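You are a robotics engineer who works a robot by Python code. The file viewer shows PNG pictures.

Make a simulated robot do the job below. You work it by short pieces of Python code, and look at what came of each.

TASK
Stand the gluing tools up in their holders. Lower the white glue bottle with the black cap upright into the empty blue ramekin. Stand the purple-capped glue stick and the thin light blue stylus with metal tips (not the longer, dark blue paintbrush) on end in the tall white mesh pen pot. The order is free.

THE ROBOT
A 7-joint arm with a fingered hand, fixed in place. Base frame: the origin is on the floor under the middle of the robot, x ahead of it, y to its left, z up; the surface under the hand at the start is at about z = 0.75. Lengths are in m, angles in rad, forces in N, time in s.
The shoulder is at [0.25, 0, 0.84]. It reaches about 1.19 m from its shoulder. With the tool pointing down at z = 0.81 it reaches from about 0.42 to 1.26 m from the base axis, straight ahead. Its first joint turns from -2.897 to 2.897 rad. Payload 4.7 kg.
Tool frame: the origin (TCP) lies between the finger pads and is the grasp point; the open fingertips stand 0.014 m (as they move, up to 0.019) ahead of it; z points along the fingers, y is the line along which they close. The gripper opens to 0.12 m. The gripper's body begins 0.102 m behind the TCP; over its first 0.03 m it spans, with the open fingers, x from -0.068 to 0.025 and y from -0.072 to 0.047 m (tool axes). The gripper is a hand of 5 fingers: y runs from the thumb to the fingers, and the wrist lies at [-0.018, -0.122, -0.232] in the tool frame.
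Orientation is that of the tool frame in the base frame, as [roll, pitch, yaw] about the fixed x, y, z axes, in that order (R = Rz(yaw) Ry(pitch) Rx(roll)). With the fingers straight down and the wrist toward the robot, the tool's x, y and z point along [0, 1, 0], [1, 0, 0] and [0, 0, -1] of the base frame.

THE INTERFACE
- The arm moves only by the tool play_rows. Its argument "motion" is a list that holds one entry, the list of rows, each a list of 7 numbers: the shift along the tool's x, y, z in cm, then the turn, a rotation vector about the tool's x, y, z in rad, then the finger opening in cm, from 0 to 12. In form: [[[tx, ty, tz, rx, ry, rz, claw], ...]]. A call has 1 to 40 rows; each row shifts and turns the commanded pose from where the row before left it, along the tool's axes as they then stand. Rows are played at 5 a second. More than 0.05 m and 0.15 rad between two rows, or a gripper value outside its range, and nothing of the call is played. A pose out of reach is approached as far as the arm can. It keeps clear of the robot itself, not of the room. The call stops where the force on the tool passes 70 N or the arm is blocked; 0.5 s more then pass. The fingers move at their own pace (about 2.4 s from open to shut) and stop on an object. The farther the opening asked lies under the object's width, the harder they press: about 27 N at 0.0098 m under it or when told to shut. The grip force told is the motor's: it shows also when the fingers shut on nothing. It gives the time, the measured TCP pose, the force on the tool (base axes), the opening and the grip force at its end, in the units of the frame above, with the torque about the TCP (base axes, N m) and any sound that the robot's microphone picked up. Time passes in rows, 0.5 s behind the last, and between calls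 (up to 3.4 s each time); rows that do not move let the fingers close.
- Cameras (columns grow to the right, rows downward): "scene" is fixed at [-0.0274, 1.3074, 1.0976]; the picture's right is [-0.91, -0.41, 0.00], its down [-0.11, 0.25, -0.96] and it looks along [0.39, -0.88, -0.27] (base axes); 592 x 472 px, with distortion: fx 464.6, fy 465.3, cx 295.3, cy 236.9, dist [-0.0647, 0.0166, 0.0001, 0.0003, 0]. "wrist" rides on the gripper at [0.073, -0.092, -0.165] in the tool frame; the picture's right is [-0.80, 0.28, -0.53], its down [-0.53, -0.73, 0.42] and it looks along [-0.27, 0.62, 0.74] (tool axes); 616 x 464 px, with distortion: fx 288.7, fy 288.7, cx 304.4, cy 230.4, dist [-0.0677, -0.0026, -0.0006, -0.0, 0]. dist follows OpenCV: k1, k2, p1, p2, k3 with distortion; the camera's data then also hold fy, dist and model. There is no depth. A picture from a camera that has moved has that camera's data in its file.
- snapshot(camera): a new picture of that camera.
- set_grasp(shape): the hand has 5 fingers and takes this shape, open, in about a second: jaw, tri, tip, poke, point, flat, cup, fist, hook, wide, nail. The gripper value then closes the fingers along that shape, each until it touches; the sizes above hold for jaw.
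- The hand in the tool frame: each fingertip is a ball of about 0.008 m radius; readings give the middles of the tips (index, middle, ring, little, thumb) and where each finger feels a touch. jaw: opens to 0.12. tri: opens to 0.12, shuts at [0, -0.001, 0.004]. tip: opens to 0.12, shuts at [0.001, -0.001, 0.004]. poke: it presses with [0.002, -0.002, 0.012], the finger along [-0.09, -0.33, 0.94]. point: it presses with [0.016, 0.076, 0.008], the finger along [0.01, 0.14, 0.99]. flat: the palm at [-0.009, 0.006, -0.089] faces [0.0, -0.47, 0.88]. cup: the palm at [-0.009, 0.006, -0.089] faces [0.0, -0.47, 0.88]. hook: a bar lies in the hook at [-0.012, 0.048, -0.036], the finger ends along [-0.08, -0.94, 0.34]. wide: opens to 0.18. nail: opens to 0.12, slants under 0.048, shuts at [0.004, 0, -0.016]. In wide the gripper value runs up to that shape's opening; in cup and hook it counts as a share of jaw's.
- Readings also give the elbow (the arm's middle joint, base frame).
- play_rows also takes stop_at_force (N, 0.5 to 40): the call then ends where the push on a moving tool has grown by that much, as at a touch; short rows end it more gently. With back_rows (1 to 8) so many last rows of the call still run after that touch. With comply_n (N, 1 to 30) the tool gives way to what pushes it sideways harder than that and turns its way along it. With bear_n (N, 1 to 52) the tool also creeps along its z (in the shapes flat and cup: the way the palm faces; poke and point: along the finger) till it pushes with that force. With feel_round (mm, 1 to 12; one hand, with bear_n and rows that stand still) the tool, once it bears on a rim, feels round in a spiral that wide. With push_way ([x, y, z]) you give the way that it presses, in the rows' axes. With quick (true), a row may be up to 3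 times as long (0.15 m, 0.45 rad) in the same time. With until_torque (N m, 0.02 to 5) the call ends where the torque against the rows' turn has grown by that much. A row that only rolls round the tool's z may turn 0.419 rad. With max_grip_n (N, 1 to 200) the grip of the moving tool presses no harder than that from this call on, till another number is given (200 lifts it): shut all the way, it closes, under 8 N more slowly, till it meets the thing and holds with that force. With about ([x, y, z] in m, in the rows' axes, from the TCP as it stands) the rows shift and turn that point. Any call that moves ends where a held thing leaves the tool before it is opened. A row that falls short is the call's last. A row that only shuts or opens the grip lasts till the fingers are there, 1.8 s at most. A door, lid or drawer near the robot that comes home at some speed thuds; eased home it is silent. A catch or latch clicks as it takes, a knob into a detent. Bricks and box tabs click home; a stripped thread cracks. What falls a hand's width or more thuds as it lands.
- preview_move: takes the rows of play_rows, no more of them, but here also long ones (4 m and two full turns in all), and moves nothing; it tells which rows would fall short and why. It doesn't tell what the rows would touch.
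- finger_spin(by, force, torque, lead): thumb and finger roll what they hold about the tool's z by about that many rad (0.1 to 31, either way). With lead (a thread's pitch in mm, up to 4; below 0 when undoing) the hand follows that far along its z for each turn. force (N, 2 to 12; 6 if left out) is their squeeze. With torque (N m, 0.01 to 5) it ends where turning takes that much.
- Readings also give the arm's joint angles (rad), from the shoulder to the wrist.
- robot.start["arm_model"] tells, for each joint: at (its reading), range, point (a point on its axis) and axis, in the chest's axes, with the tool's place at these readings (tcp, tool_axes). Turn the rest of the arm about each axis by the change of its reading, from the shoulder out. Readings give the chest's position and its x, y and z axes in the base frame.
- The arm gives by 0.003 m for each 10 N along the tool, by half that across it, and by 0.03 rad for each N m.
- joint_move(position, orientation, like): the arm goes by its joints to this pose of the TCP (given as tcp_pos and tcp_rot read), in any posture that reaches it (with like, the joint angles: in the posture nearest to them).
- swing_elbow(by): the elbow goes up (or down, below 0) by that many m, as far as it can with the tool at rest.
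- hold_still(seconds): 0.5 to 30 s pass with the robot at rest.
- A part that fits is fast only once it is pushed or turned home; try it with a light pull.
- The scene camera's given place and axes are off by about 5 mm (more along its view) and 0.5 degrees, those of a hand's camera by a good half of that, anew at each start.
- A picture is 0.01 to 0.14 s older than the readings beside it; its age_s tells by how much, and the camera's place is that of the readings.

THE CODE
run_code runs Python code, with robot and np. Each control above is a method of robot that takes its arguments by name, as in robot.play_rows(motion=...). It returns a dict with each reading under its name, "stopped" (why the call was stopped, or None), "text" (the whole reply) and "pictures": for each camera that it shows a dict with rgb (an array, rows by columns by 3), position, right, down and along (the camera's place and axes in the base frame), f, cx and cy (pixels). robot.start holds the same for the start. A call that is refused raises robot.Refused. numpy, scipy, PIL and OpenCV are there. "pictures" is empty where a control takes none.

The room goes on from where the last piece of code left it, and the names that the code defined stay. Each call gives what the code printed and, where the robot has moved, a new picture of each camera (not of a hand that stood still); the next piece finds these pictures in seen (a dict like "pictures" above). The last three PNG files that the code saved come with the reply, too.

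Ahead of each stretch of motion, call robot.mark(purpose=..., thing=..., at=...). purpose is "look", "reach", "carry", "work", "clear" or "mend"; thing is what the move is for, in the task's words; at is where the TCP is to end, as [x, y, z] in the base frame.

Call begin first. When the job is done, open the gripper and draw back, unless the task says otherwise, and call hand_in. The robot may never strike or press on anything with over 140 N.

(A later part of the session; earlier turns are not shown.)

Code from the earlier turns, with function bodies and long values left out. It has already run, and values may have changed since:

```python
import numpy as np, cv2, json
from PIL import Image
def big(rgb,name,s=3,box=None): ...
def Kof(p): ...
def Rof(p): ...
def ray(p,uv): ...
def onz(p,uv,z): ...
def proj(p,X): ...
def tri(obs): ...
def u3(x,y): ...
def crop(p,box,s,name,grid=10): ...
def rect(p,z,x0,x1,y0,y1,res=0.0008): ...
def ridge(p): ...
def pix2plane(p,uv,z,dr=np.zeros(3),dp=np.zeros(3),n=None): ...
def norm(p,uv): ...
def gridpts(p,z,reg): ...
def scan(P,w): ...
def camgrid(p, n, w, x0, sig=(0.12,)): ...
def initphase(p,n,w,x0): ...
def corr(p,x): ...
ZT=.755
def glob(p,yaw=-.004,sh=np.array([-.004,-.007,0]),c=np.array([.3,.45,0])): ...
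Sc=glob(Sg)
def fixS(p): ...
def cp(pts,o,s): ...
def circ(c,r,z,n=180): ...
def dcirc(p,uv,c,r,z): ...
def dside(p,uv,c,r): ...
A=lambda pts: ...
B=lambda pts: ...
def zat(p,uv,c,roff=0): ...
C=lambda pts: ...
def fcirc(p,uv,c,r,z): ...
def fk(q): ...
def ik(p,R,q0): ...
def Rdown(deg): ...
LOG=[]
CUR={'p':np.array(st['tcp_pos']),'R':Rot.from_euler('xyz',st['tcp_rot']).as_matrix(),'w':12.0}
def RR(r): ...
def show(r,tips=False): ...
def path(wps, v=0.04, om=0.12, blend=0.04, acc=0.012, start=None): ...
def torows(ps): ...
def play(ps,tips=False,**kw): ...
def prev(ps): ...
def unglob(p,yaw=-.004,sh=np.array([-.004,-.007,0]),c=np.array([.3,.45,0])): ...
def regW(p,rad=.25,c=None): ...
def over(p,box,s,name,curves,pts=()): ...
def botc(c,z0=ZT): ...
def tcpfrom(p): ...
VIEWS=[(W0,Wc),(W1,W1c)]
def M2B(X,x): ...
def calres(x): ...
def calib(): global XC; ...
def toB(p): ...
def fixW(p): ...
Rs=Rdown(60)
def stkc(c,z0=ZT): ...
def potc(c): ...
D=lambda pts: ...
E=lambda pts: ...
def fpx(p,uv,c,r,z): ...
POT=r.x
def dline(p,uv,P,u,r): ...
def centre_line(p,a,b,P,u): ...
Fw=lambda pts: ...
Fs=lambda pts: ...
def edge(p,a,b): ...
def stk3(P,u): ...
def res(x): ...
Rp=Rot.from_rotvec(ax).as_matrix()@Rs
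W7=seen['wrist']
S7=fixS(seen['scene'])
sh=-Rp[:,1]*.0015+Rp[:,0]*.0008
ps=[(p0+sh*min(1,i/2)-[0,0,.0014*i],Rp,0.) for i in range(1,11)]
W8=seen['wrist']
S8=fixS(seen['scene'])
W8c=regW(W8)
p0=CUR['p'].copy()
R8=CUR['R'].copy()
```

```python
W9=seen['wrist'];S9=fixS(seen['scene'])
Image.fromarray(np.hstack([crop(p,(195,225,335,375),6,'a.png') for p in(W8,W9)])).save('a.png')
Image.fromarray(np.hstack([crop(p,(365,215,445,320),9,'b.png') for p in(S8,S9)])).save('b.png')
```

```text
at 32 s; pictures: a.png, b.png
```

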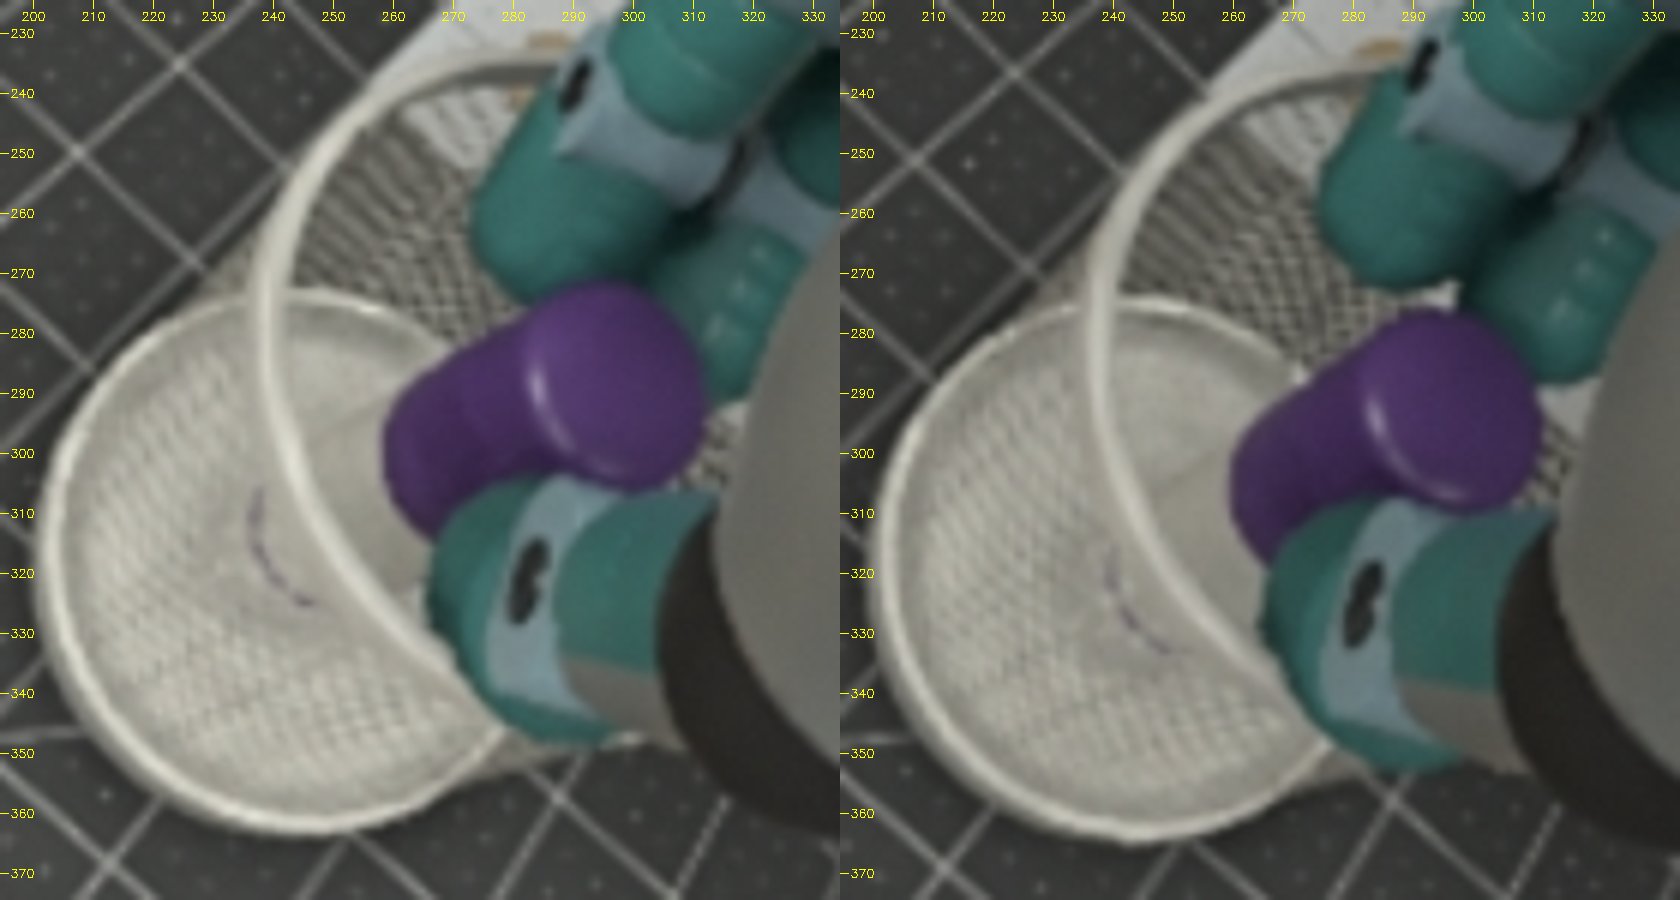

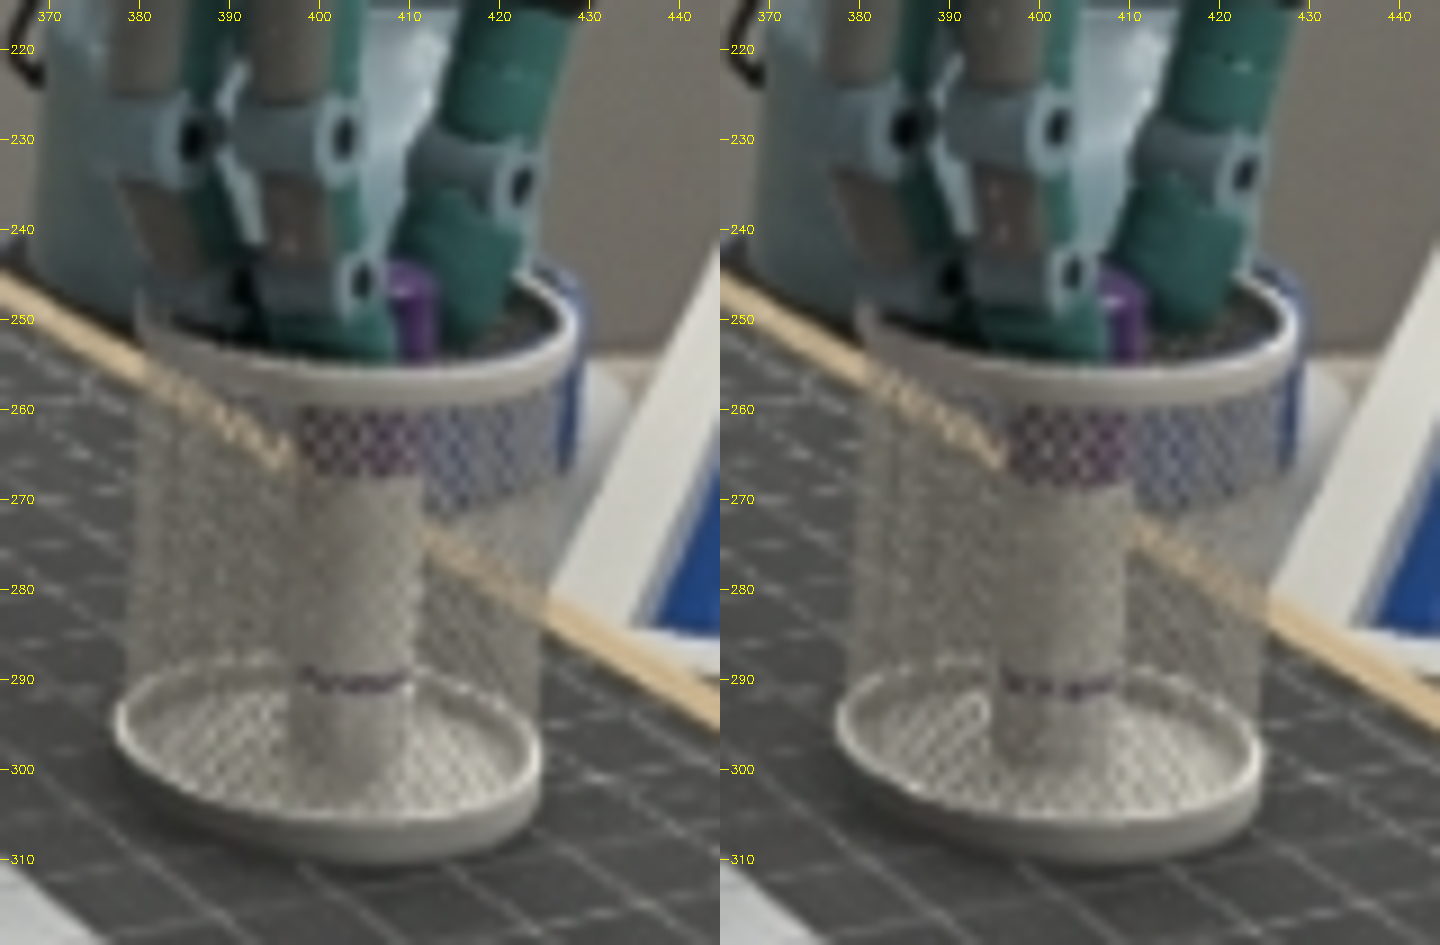

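```python
sA=M2B([0.4735,0.5047,.759],XC);sB=M2B([0.3783,0.401,.759],XC);print(sA,sB)
def Rplace(phi,dip):
    a=np.radians(phi);d=np.radians(dip);f=np.array([np.cos(a),np.sin(a),0]);up=np.array([0,0,1.])
    z=f*np.cos(d)-up*np.sin(d);x=-up*np.cos(d)-f*np.sin(d);return np.array([x,np.cross(z,x),z]).T
def sim(ps,q):
    out=[]
    for p,R,w in ps:
        q,e=ik(p,R,q);out.append(np.r_[q,e])
    return np.array(out)
q=np.array(LOG[-1]['joint angles'])
Ry=Rdown(137.4);gy=np.array([.454,.482,.765])
ps=path([([.118,.547,.93],Rs,2),(gy+[0,0,.12],Ry,2),(gy,Ry,2)])
Q=sim(ps,q);print(Q[::2].round(2));qg=Q[-1,:7]
for phi in(0,25,47,70,100,130,156):
    Rq=Rplace(phi,12);f=Rq[:,2].copy();f[2]=0
    pt=np.array([.119,.548,.868])+f*.045
    ps=path([(gy+[0,0,.15],Ry,0),(pt+[0,0,.12],Rq,0),(pt,Rq,0)],start=(gy,Ry,0))
    Q=sim(ps,qg);pts=fk(Q[-1,:7])[2]
    print(phi,Q[-1].round(2),'maxerr',Q[:,7].max().round(4),'maxstep',np.abs(np.diff(Q[:,:7],axis=0)).max().round(2),'elbow',pts[3].round(2),'wrist',pts[5].round(2),'cam',(pt+Rq@[.073,-.092,-.165]).round(2))
for q_ in[(1360,688),(1315,790),(1340,865),(1776,925),(1776,730)]:
    print(q_,[onz(Sc,u3(*q_),z).round(2) for z in(.65,.72,.8)])
```

```text
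[0.4749 0.502  0.7591] [0.3802 0.3978 0.7591]
[[-1.96 -0.19  0.54  1.82 -0.85  0.7   1.51  0.  ]
 [-1.96 -0.19  0.47  1.78 -0.74  0.79  1.38  0.  ]
 [-1.85 -0.24  0.43  1.84 -0.62  0.67  1.05  0.  ]
 [-1.65 -0.28  0.39  1.94 -0.29  0.47  0.44  0.  ]
 [-1.44 -0.32  0.45  1.93  0.31  0.47 -0.47  0.  ]
 [-1.24 -0.32  0.55  1.84  0.66  0.66 -1.11  0.  ]
 [-1.07 -0.25  0.58  1.74  0.75  0.88 -1.5   0.  ]
 [-0.95 -0.15  0.58  1.64  0.74  1.09 -1.77  0.  ]
 [-0.93 -0.1   0.65  1.65  0.78  1.03 -1.91  0.  ]
 [-0.93 -0.07  0.7   1.66  0.82  0.96 -1.99  0.  ]]
0 [-2.2  -0.18  1.11  1.37 -1.46  1.44  0.85  0.  ] maxerr 0.0 maxstep 0.45 elbow [0.15 0.14 1.19] wrist [-0.06  0.43  0.93] cam [-0.01  0.46  0.83]
25 [-2.16 -0.72  1.6   1.29 -1.72  1.06  0.73  0.  ] maxerr 0.0001 maxstep 0.57 elbow [0.22 0.05 1.15] wrist [0.01 0.36 0.93] cam [0.04 0.41 0.83]
47 [-2.03 -0.96  1.66  1.47 -2.14  0.66  0.91  0.  ] maxerr 0.0003 maxstep 0.72 elbow [ 0.25 -0.01  1.14] wrist [0.09 0.33 0.93] cam [0.1  0.39 0.83]
70 [-1.8  -1.12  1.66  1.41  1.55  0.08 -3.    0.07] maxerr 0.0699 maxstep 0.23 elbow [ 0.26 -0.06  1.13] wrist [0.17 0.35 1.02] cam [0.16 0.39 0.83]
100 [-1.58 -0.97  1.66  1.24  1.38  0.75 -3.    0.09] maxerr 0.0857 maxstep 0.31 elbow [ 0.25 -0.01  1.14] wrist [0.25 0.41 1.03] cam [0.23 0.43 0.83]
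130 [-1.47 -0.57  1.66  0.79  1.26  1.39 -3.    0.11] maxerr 0.1088 maxstep 0.34 elbow [0.26 0.1  1.12] wrist [0.3  0.53 1.03] cam [0.27 0.51 0.83]
156 [-1.47  0.03  1.66  0.03  1.29  1.99 -3.    0.11] maxerr 0.1054 maxstep 0.32 elbow [0.27 0.24 1.01] wrist [0.32 0.67 0.99] cam [0.28 0.58 0.83]
(1360, 688) [array([ 0.12, -0.38,  0.65]), array([ 0.1 , -0.11,  0.72]), array([0.07, 0.19, 0.8 ])]
(1315, 790) [array([0.12, 0.02, 0.65]), array([0.1 , 0.22, 0.72]), array([0.07, 0.45, 0.8 ])]
(1340, 865) [array([0.07, 0.2 , 0.65]), array([0.06, 0.37, 0.72]), array([0.04, 0.57, 0.8 ])]
(1776, 925) [array([-0.25,  0.19,  0.65]), array([-0.21,  0.37,  0.72]), array([-0.17,  0.57,  0.8 ])]
(1776, 730) [array([-0.32, -0.39,  0.65]), array([-0.28, -0.12,  0.72]), array([-0.22,  0.19,  0.8 ])]
at 32 s; pictures: none, as the robot has not moved
```

```python
p0=CUR['p'].copy();R8=CUR['R'].copy()
ps=[(p0+[0,0,dz],R8,w) for dz,w in((.002,2.15),(.006,2.15),(.012,2.15),(.021,2.6),(.033,3.4),(.044,4.2),(.05,5))]
r=play(ps,True)
us=(sB-sA)/np.linalg.norm(sB-sA);Ry=Rdown(np.degrees(np.arctan2(us[1],us[0]))-90+360);print(Ry)
gy=sA+us*.030
robot.mark(purpose='reach',thing='light blue stylus',at=[float(gy[0]),float(gy[1]),.745])
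show(robot.set_grasp(shape='nail'),True);CUR['w']=12.
ps=path([([.33,.50,.905],Rdown(115),5),([gy[0],gy[1],.815],Ry,2.2)],v=.035,om=.11,acc=.008,blend=.08)
prev(ps)
r=play(ps,True)
```

```text
t 33.6 stopped None pos [0.1177, 0.5465, 0.9037] rot [3.112, -0.024, 2.622] F [-0.7, 0.2, -0.3] w 0.0479 grip 0.1 q [-1.965, -0.204, 0.482, 1.792, -0.773, 0.766, 1.414]
  err mm [ 0.1 -0.9  1. ] deg [0. 0. 0.]
   fingertips: [[0.0095, 0.034, 0.005], [-0.0104, 0.0331, 0.0044], [-0.0298, -0.0083, -0.0651], [-0.043, -0.0098, -0.0738], [-0.0004, -0.0339, 0.0045]]
[[-0.6725 -0.7401  0.    ]
 [-0.7401  0.6725  0.    ]
 [-0.      0.     -1.    ]]
t 34.5 stopped None pos [0.1178, 0.5466, 0.9037] rot [3.112, -0.024, 2.622] F [0.1, 0.2, -0.2] w 0.1097 grip 0.1 q [-1.965, -0.204, 0.482, 1.792, -0.773, 0.766, 1.414]
  err mm [ 0.2 -0.8  1. ] deg [0. 0. 0.]
   fingertips: [[0.0, 0.0673, 0.0032], [-0.011, -0.0048, -0.0515], [-0.0298, -0.0083, -0.0651], [-0.043, -0.0098, -0.0738], [0.0001, -0.0687, 0.0029]]
18 every row is in reach
fingertips at the last pose, as now bent (base frame): [[0.405, 0.525, 0.812], [0.466, 0.484, 0.868], [0.481, 0.496, 0.881], [0.491, 0.505, 0.889], [0.506, 0.433, 0.812]]
t 38.8 stopped None pos [0.4555, 0.4794, 0.8153] rot [3.139, -0.001, -2.307] F [-0.3, 0.8, 0.1] w 0.0248 grip 1.6 q [-0.927, -0.047, 0.552, 1.719, 0.785, 1.016, -1.941]
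  err mm [ 0.8134 -0.407   0.3   ] deg [0.0574 0.1485 0.0771]
   fingertips: [[0.003, 0.0202, -0.0152], [-0.0108, -0.005, -0.0572], [-0.0298, -0.0083, -0.0651], [-0.043, -0.0098, -0.0738], [0.0021, -0.021, -0.0165]]
at 39 s; pictures: scene, wrist
```

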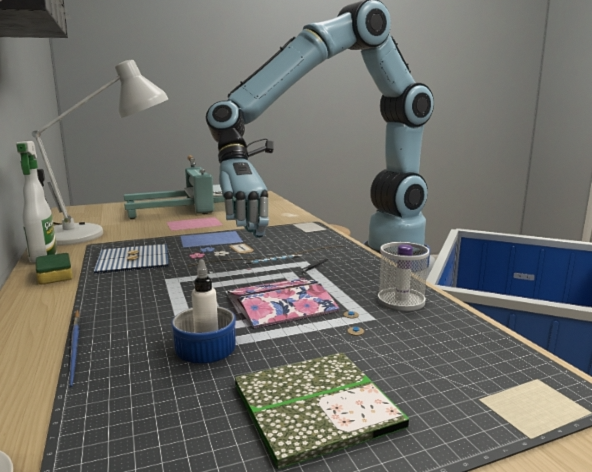

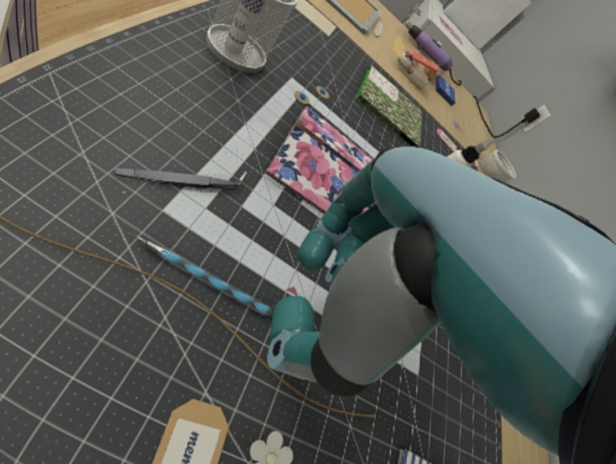

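```python
W10=seen['wrist'];S10=fixS(seen['scene']);W10c=regW(W10);VIEWS.append((W10,W10c));calib()
over(W10c,(125,220,335,370),7,'a.png',[np.linspace([0.4735,0.5047,.759],[0.3783,0.401,.759],30)])
Image.fromarray(rect(W10c,ZT+.004,0.35,.52,.36,.53,.00017)).save('b.png')
rr=LOG[-1];tips=np.array(rr['fingertips'])@RR(rr).T+rr['tcp_pos']
over(fixW(W10),(255,170,395,400),5,'c.png',[],tips)
```

```text
n 83241 score -0.34106371481339653 dpos mm [ 0.4524  5.717  -0.0715] drot mrad [ 0.7149 -0.8653 -1.7177]
mat [ 0.3876 -3.0157  0.1169  5.7591] handeye [ 4.0721  1.4928  1.6904  1.1904 -0.1891 -5.4374]
sd [0.508  0.5068 2.7256 1.04   1.4908 1.2549 2.0345 0.8257 0.7656 0.9801]
[ 0.9  0.5 -0.3 -0.1  0.2 -0.  -0.5 -0.3 -0.5  0.3 -0.4  0.1  0.2 -1.   0.3 -0.1 -0.4 -0.3 -0.6  0.3 -0.3  0.2  0.5 -0.2 -0.8  0.8  0.3  0.3 -0.2
 -0.3  0.7 -0.4 -0.   0.2  0.8 -0.1  0.  -0.2 -0.   0.3  0.4  0.1 -0.5 -0.9 -0.1  0.1 -0.1  0.4  0.4  0.7  0.3 -0.4  0.2 -0.4  0.1  0.5  0.3  0.5
 -0.8  0.3  1.4  0.5  0.6  0.2 -0.  -1.1  0.2 -0.6  0.3 -1. ]
at 39 s; pictures: a.png, b.png, c.png
```

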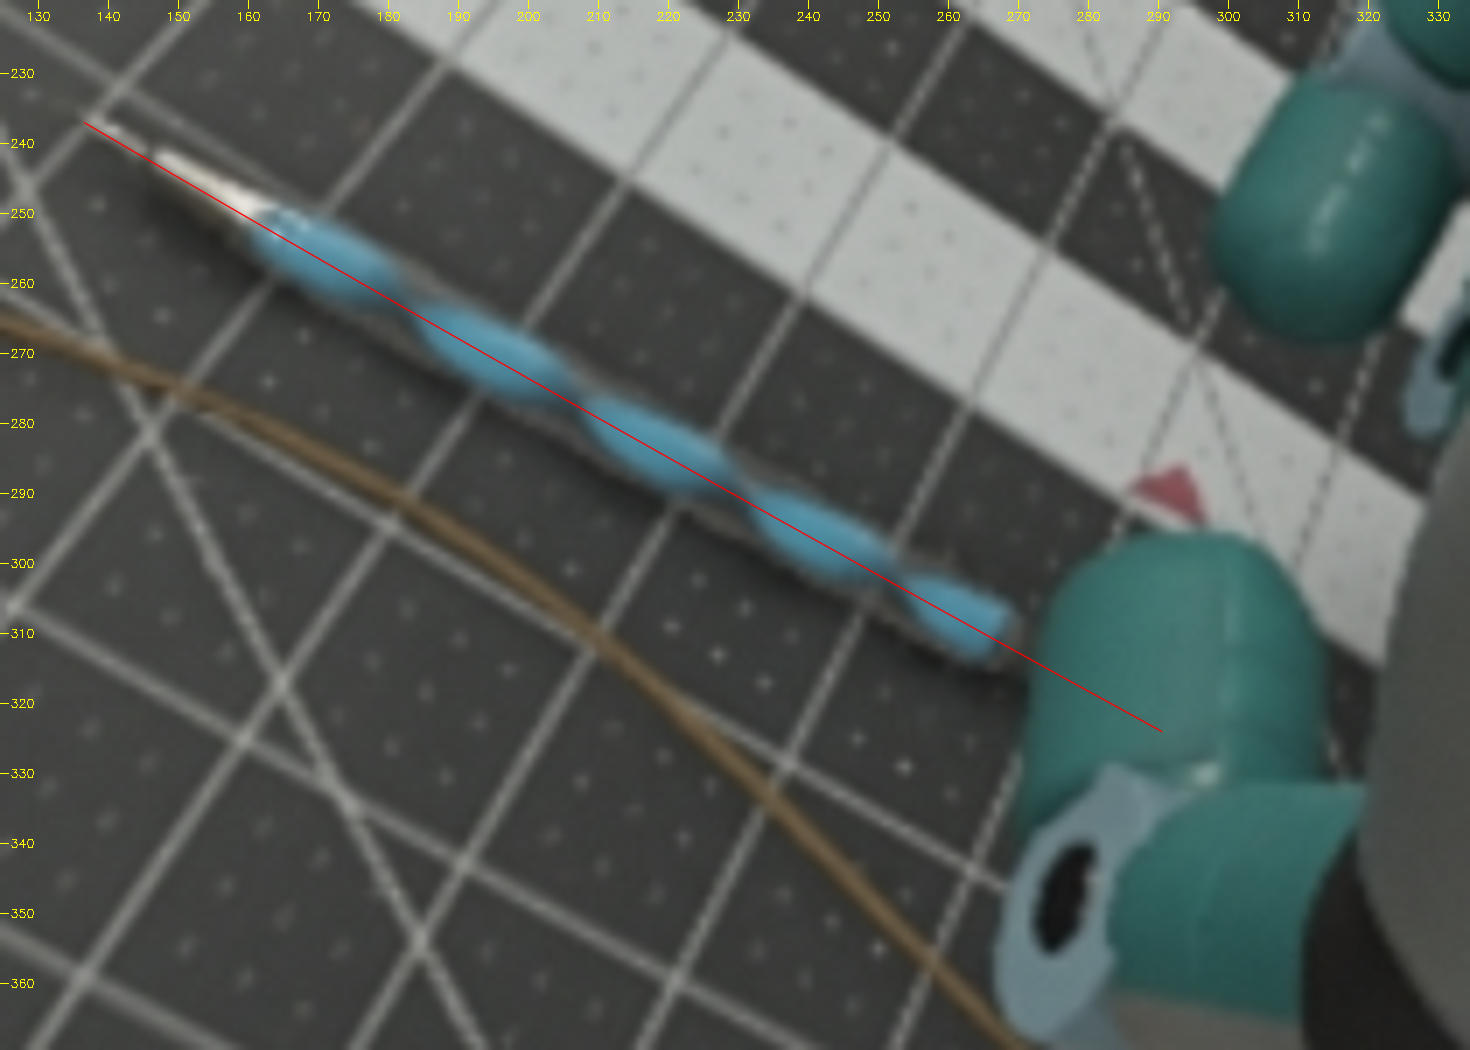

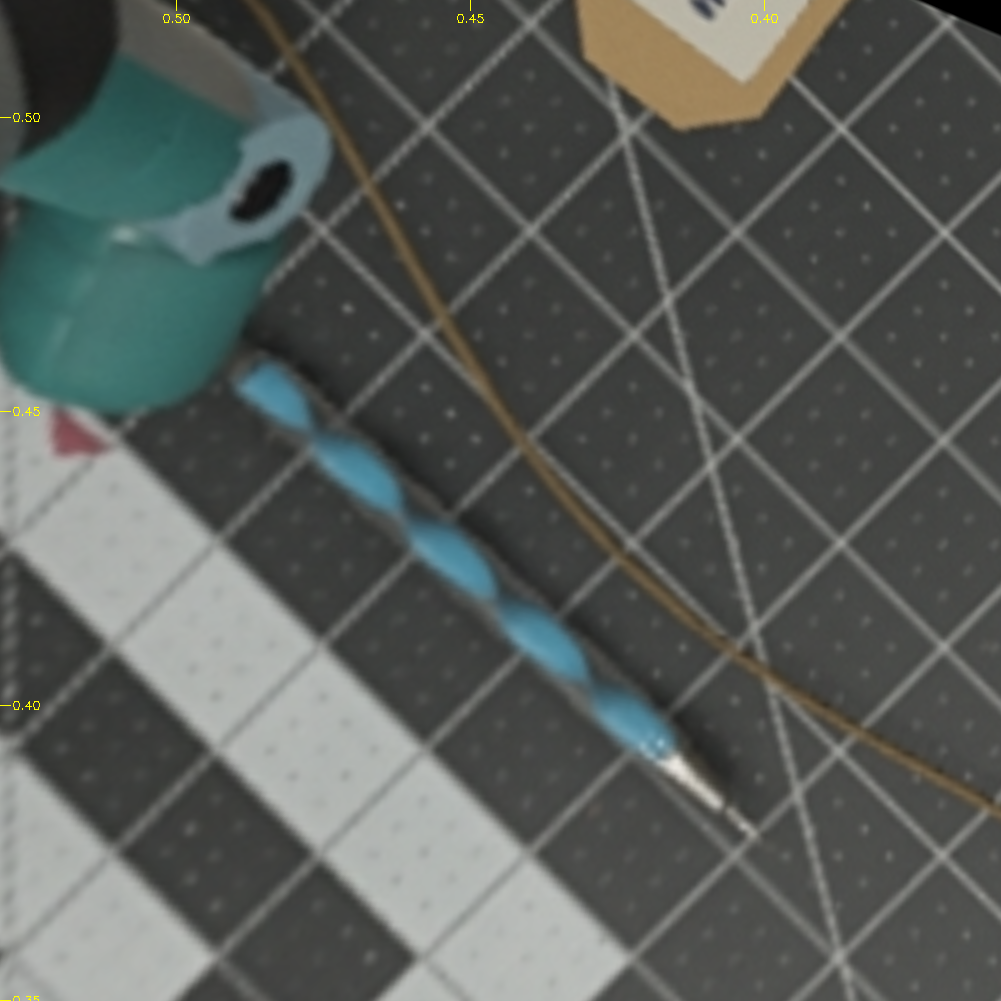

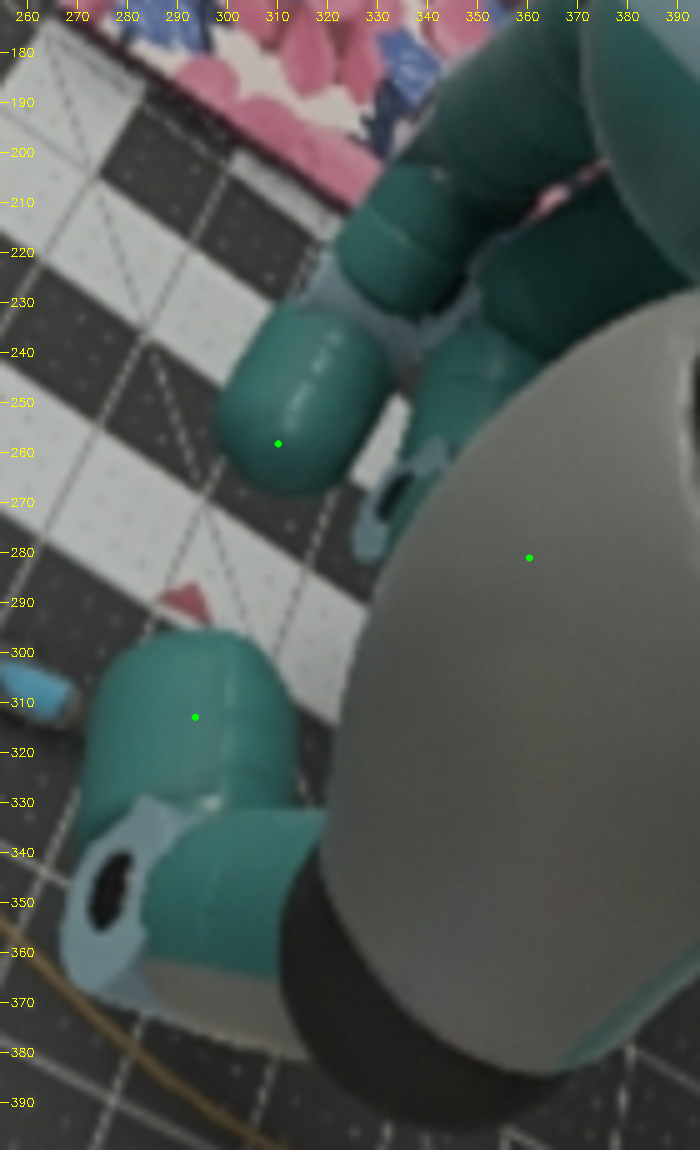

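```python
bF=M2B([0.4568,0.4875,.7595],XC);bN=M2B([0.3917,0.4164,.7595],XC);tipN=M2B([0.3784,0.4013,.7595],XC)
us=(bN-bF)/np.linalg.norm(bN-bF);print(np.degrees(np.arctan2(us[1],us[0])))
Ry=Rdown(np.degrees(np.arctan2(us[1],us[0]))-90+360)
gp=bF+us*.009
off=np.array([.0006,-.0003,0])
gy=gp-Ry@np.array([.003,-.0004,0])-off;gy[2]=.757
robot.mark(purpose='reach',thing='light blue stylus',at=[float(gy[0]),float(gy[1]),.749])
r=play(path([(gy,Ry,1.8)],v=.02,acc=.006),True)
W11=seen['wrist']
```

```text
-132.1476132853109
t 40.7 stopped None pos [0.4519, 0.4811, 0.7559] rot [3.139, -0.003, -2.307] F [-0.2, 0.3, -0.3] w 0.019 grip 0.2 q [-0.932, -0.009, 0.621, 1.726, 0.843, 0.934, -2.037]
  err mm [-1.0101 -0.4091 -1.1   ] deg [-0.0277  0.2255 -0.034 ]
   fingertips: [[0.0036, 0.0177, -0.0145], [-0.0101, -0.0035, -0.0562], [-0.0298, -0.0079, -0.0647], [-0.0433, -0.0098, -0.0727], [0.0038, -0.0191, -0.0169]]
at 41 s; pictures: scene, wrist
```

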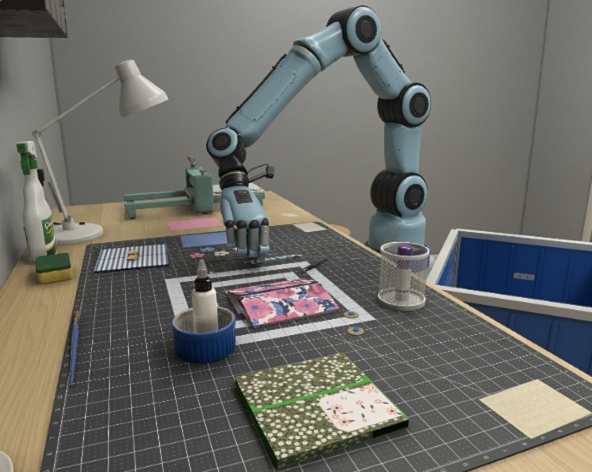

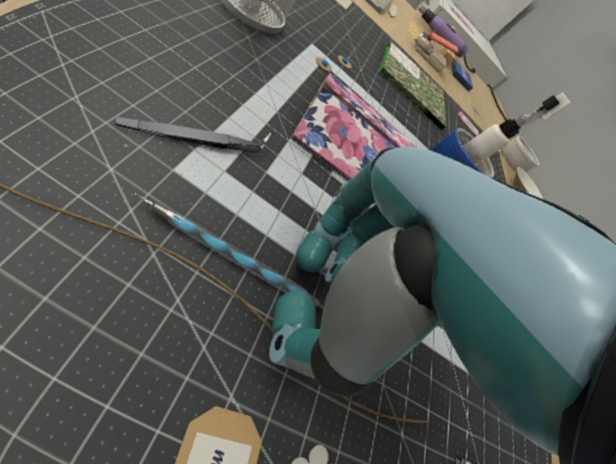

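```python
W11=seen['wrist'];S11=fixS(seen['scene']);W11c=regW(W11);VIEWS.append((W11,W11c));calib()
rr=LOG[-1];tips=np.array(rr['fingertips'])@RR(rr).T+rr['tcp_pos']
bF=M2B([0.4568,0.4875,.7595],XC);bN=M2B([0.3917,0.4164,.7595],XC)
print('barrel ends in tool',RR(rr).T@(bF-rr['tcp_pos']),RR(rr).T@(bN-rr['tcp_pos']))
over(toB(W11c),(230,210,350,340),8,'a.png',[np.linspace(bF,bN,30)],tips[[0,4]])
over(toB(S11),(215,200,315,280),10,'b.png',[np.linspace(bF,bN,30)],tips[[0,4]])
```

```text
n 101538 score -0.3245345179292946 dpos mm [-0.8375  6.512  -0.417 ] drot mrad [ 1.2569 -2.4093 -1.2322]
mat [ 0.7455 -2.8141  0.1882  5.6813] handeye [ 4.3     1.2645  1.957   1.1245 -0.1902 -5.3571]
sd [0.4115 0.4187 2.7248 1.0124 1.4684 1.2315 2.0255 0.7952 0.7356 0.9473]
[ 1.   0.1 -0.4 -0.1  0.2 -0.  -0.5 -0.2 -0.6  0.3 -0.4  0.   0.2 -1.   0.3 -0.1 -0.3 -0.3 -0.6  0.4 -0.4  0.2  0.5 -0.2 -0.9  0.9  0.2  0.3 -0.2
 -0.3  0.7 -0.3 -0.1  0.2  0.8 -0.1 -0.  -0.1 -0.1  0.3  0.4  0.1 -0.6 -0.8 -0.1  0.1 -0.1  0.4  0.4  0.8  0.2 -0.4  0.3 -0.4 -0.6  0.7  0.2  0.5
 -0.8  0.3  1.  -0.3  0.6  0.2  0.   0.1  1.4  0.4  0.7  0.2 -0.  -1.1  0.1 -0.6  0.3 -1. ]
barrel ends in tool [-0.0075 -0.0016 -0.0038] [ 0.0889 -0.0017 -0.0035]
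at 41 s; pictures: a.png, b.png
```

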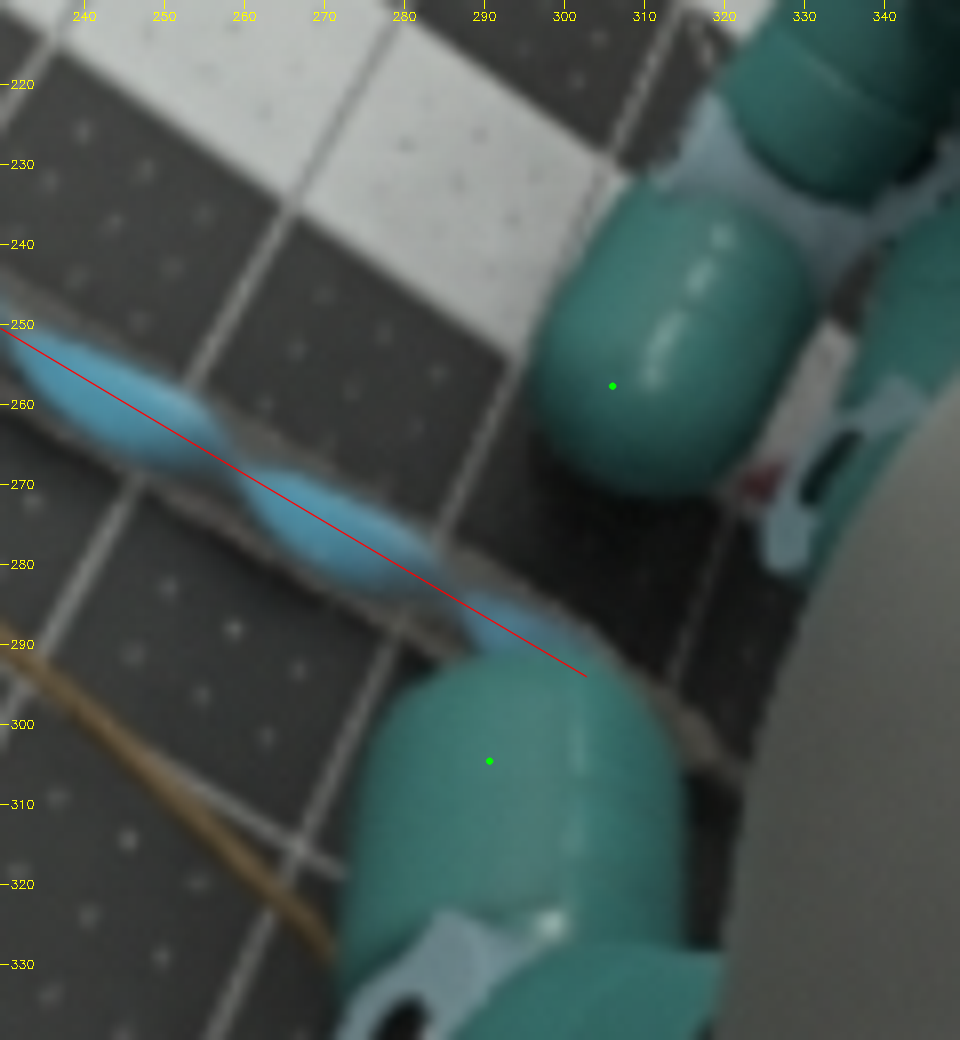

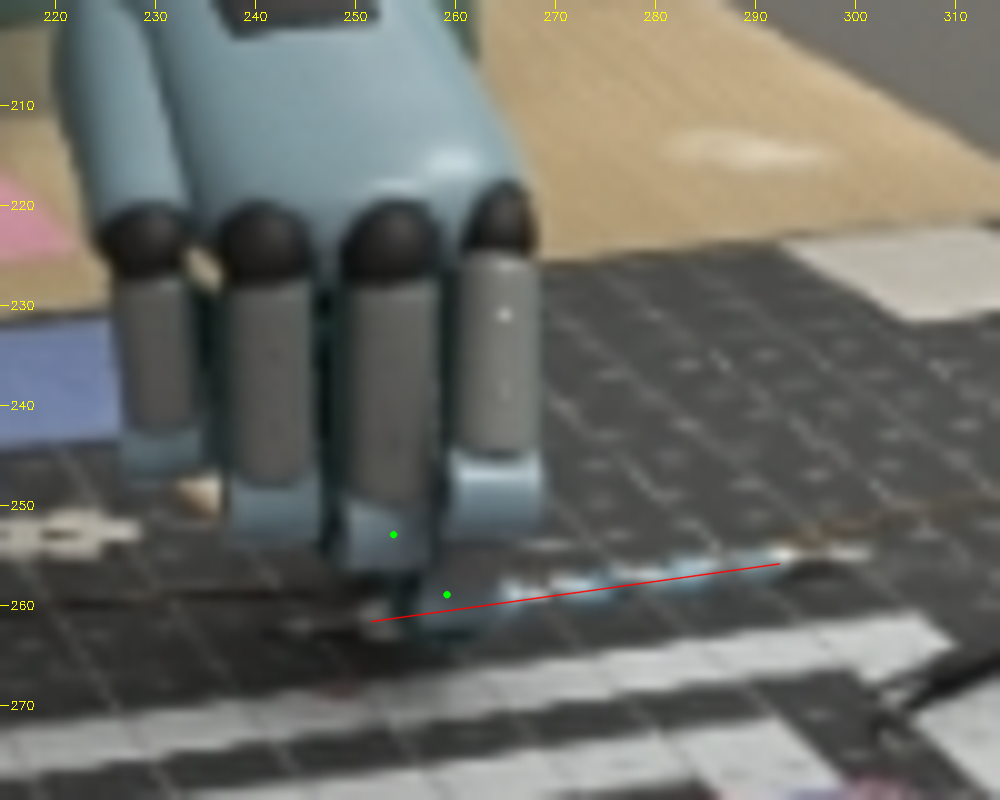

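```python
def sync(r): CUR['p']=np.array(r['tcp_pos']);CUR['R']=RR(r)
p0=CUR['p']-Ry[:,1]*.0006
r=play([(p0,Ry,1.8)]*5,True,bear_n=3)
print(r['text'])
```

```text
t 42.1 stopped None pos [0.4536, 0.4818, 0.7494] rot [3.139, -0.001, -2.307] F [0.2, -0.6, 0.6] w 0.019 grip 0.1 q [-0.93, -0.003, 0.628, 1.726, 0.85, 0.927, -2.049]
  err mm [ 0.245   0.6935 -7.6   ] deg [ 0.0572  0.1486 -0.0338]
   mean force: [-0.25, 0.3, -0.3]
   fingertips: [[0.0036, 0.0177, -0.0145], [-0.0101, -0.0035, -0.0562], [-0.0298, -0.0079, -0.0647], [-0.0433, -0.0098, -0.0727], [0.0038, -0.0191, -0.0169]]
clock: 42.1
tcp_pos: [0.4536, 0.4818, 0.7494]
tcp_rot: [3.139, -0.001, -2.307]
contact_force: [0.2, -0.6, 0.6]
mean force: [-0.25, 0.3, -0.3]
torque: [0.04, -0.01, 0.0]
width: 0.019
grip_force: 0.1
shape: nail
fingertips: [[0.0036, 0.0177, -0.0145], [-0.0101, -0.0035, -0.0562], [-0.0298, -0.0079, -0.0647], [-0.0433, -0.0098, -0.0727], [0.0038, -0.0191, -0.0169]]
joint angles: [-0.93, -0.003, 0.628, 1.726, 0.85, 0.927, -2.049]
elbow: [0.3546, 0.1429, 1.2569]
joints allow a turn about the tool's z of: [3.665, -1.745]
chest position: [0.2506, 0.0011, 0.8392]
chest axes: [[1.0, 0.0, -0.0001], [0.0, 1.0, -0.0001], [0.0001, 0.0001, 1.0]]
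at 42 s; pictures: scene, wrist
```

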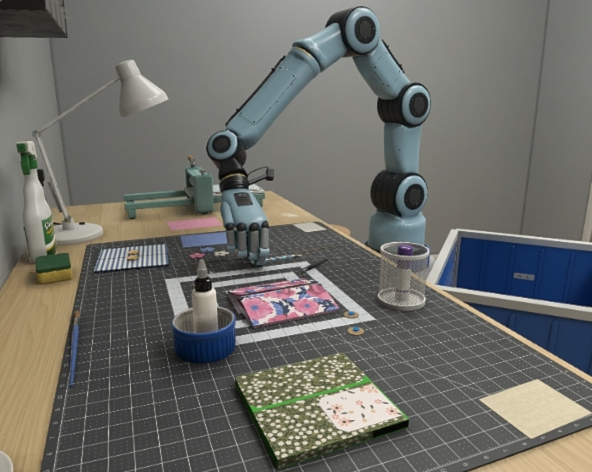

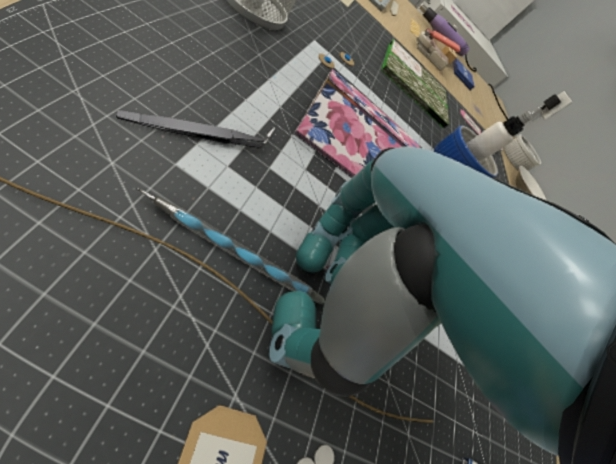

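```python
CUR['p'][2]=.7494
r=play([(CUR['p'].copy(),Ry,1.8)]*4,True,bear_n=3)
CUR['p'][2]=r['tcp_pos'][2]
if r['contact_force'][2]>1.2:
    r=play([(CUR['p'].copy(),Ry,0.)]*2,True,bear_n=3,max_grip_n=5)
    CUR['p'][2]=r['tcp_pos'][2]
```

```text
t 43.2 stopped None pos [0.4543, 0.4808, 0.7484] rot [3.139, -0.001, -2.307] F [-0.5, 0.2, 1.0] w 0.0193 grip 0.1 q [-0.93, 0.0, 0.634, 1.724, 0.853, 0.922, -2.056]
  err mm [ 0.945  -0.3065 -1.    ] deg [ 0.0572  0.1486 -0.0338]
   mean force: [0.01, -0.12, 0.1]
   fingertips: [[0.0036, 0.0177, -0.0145], [-0.0101, -0.0035, -0.0562], [-0.0298, -0.0079, -0.0647], [-0.0433, -0.0098, -0.0727], [0.0038, -0.0191, -0.0169]]
   touch: [[0.0082, 0.0131, -0.0054], -, -, -, -]
at 43 s; pictures: scene, wrist
```

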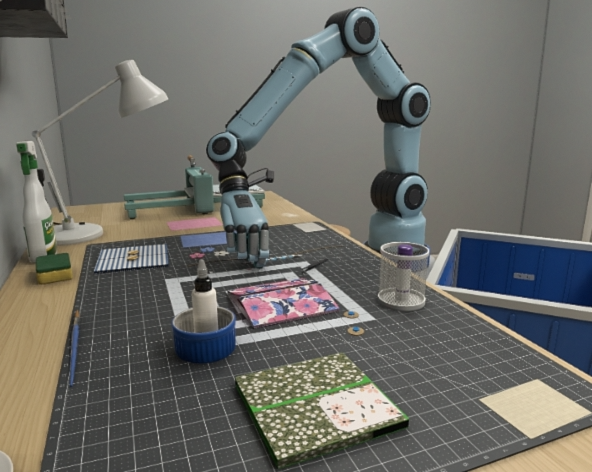

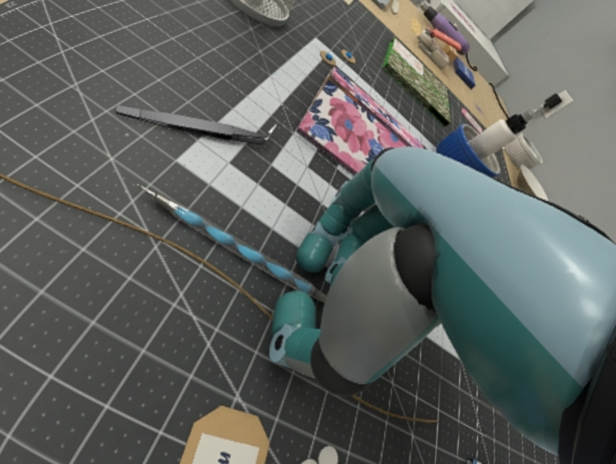

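```python
p0=CUR['p'].copy()
r=play([(p0,Ry,1.8)]*4+[(p0,Ry,0.)]*3,True,bear_n=3,max_grip_n=5)
CUR['p'][2]=r['tcp_pos'][2]
```

```text
t 45.2 stopped None pos [0.4543, 0.4809, 0.7442] rot [3.139, -0.001, -2.307] F [-0.3, 0.9, 0.8] w 0.0054 grip 5.1 q [-0.93, 0.002, 0.635, 1.724, 0.855, 0.92, -2.059]
  err mm [ 0.945  -0.2065 -4.2   ] deg [ 0.0572  0.1486 -0.0338]
   mean force: [-0.72, 0.56, 2.6]
   fingertips: [[0.0057, 0.0091, -0.0155], [-0.0095, -0.0038, -0.0578], [-0.03, -0.0081, -0.068], [-0.0432, -0.0104, -0.0747], [0.0037, -0.0127, -0.0169]]
   touch: [[0.0044, 0.0058, -0.0108], -, -, -, [0.0028, -0.0064, -0.0125]]
at 45 s; pictures: scene, wrist
```

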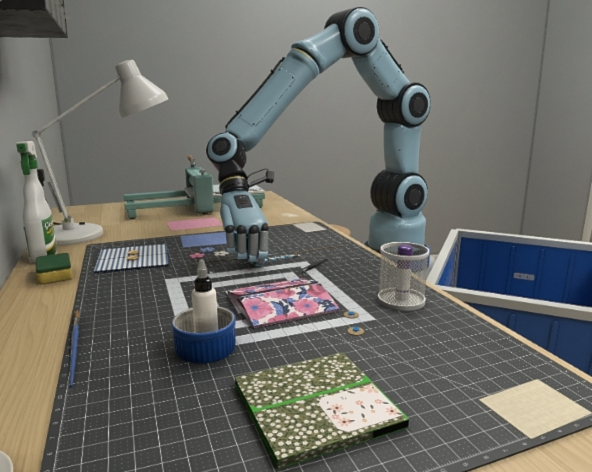

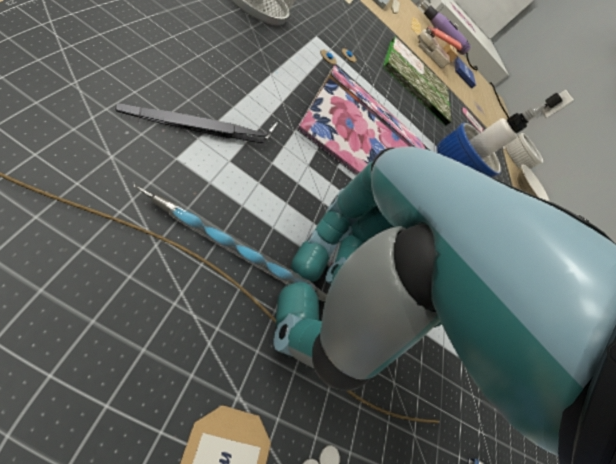

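```python
W12=seen['wrist']
robot.mark(purpose='carry',thing='light blue stylus into the pen pot',at=[.14,.565,.868])
p0=CUR['p'].copy()
r=play([(p0+[0,0,dz],Ry,0.) for dz in(.003,.009,.017,.025,.032,.036)],True)
W13=robot.snapshot(camera='wrist')['pictures']['wrist'];S13=fixS(robot.snapshot(camera='scene')['pictures']['scene'])
Image.fromarray(np.vstack([crop(p,(120,170,350,330),5,'a.png') for p in(W12,W13)])).save('a.png')
crop(S13,(215,190,325,280),10,'b.png');
```

```text
t 47.0 stopped None pos [0.454, 0.4822, 0.7807] rot [3.139, -0.001, -2.307] F [0.5, -0.4, 0.5] w 0.004 grip 5.4 q [-0.932, -0.026, 0.597, 1.719, 0.819, 0.965, -1.997]
  err mm [0.645  1.0935 0.5   ] deg [ 0.0572  0.1486 -0.0338]
   fingertips: [[0.0046, 0.0088, -0.0147], [-0.0103, -0.0028, -0.0677], [-0.0294, -0.0075, -0.0761], [-0.0428, -0.0081, -0.0824], [0.0038, -0.0117, -0.0164]]
   touch: [[0.0017, 0.0028, -0.0103], -, -, -, [0.0019, -0.005, -0.0113]]
at 47 s; pictures: scene, wrist, a.png, b.png
```

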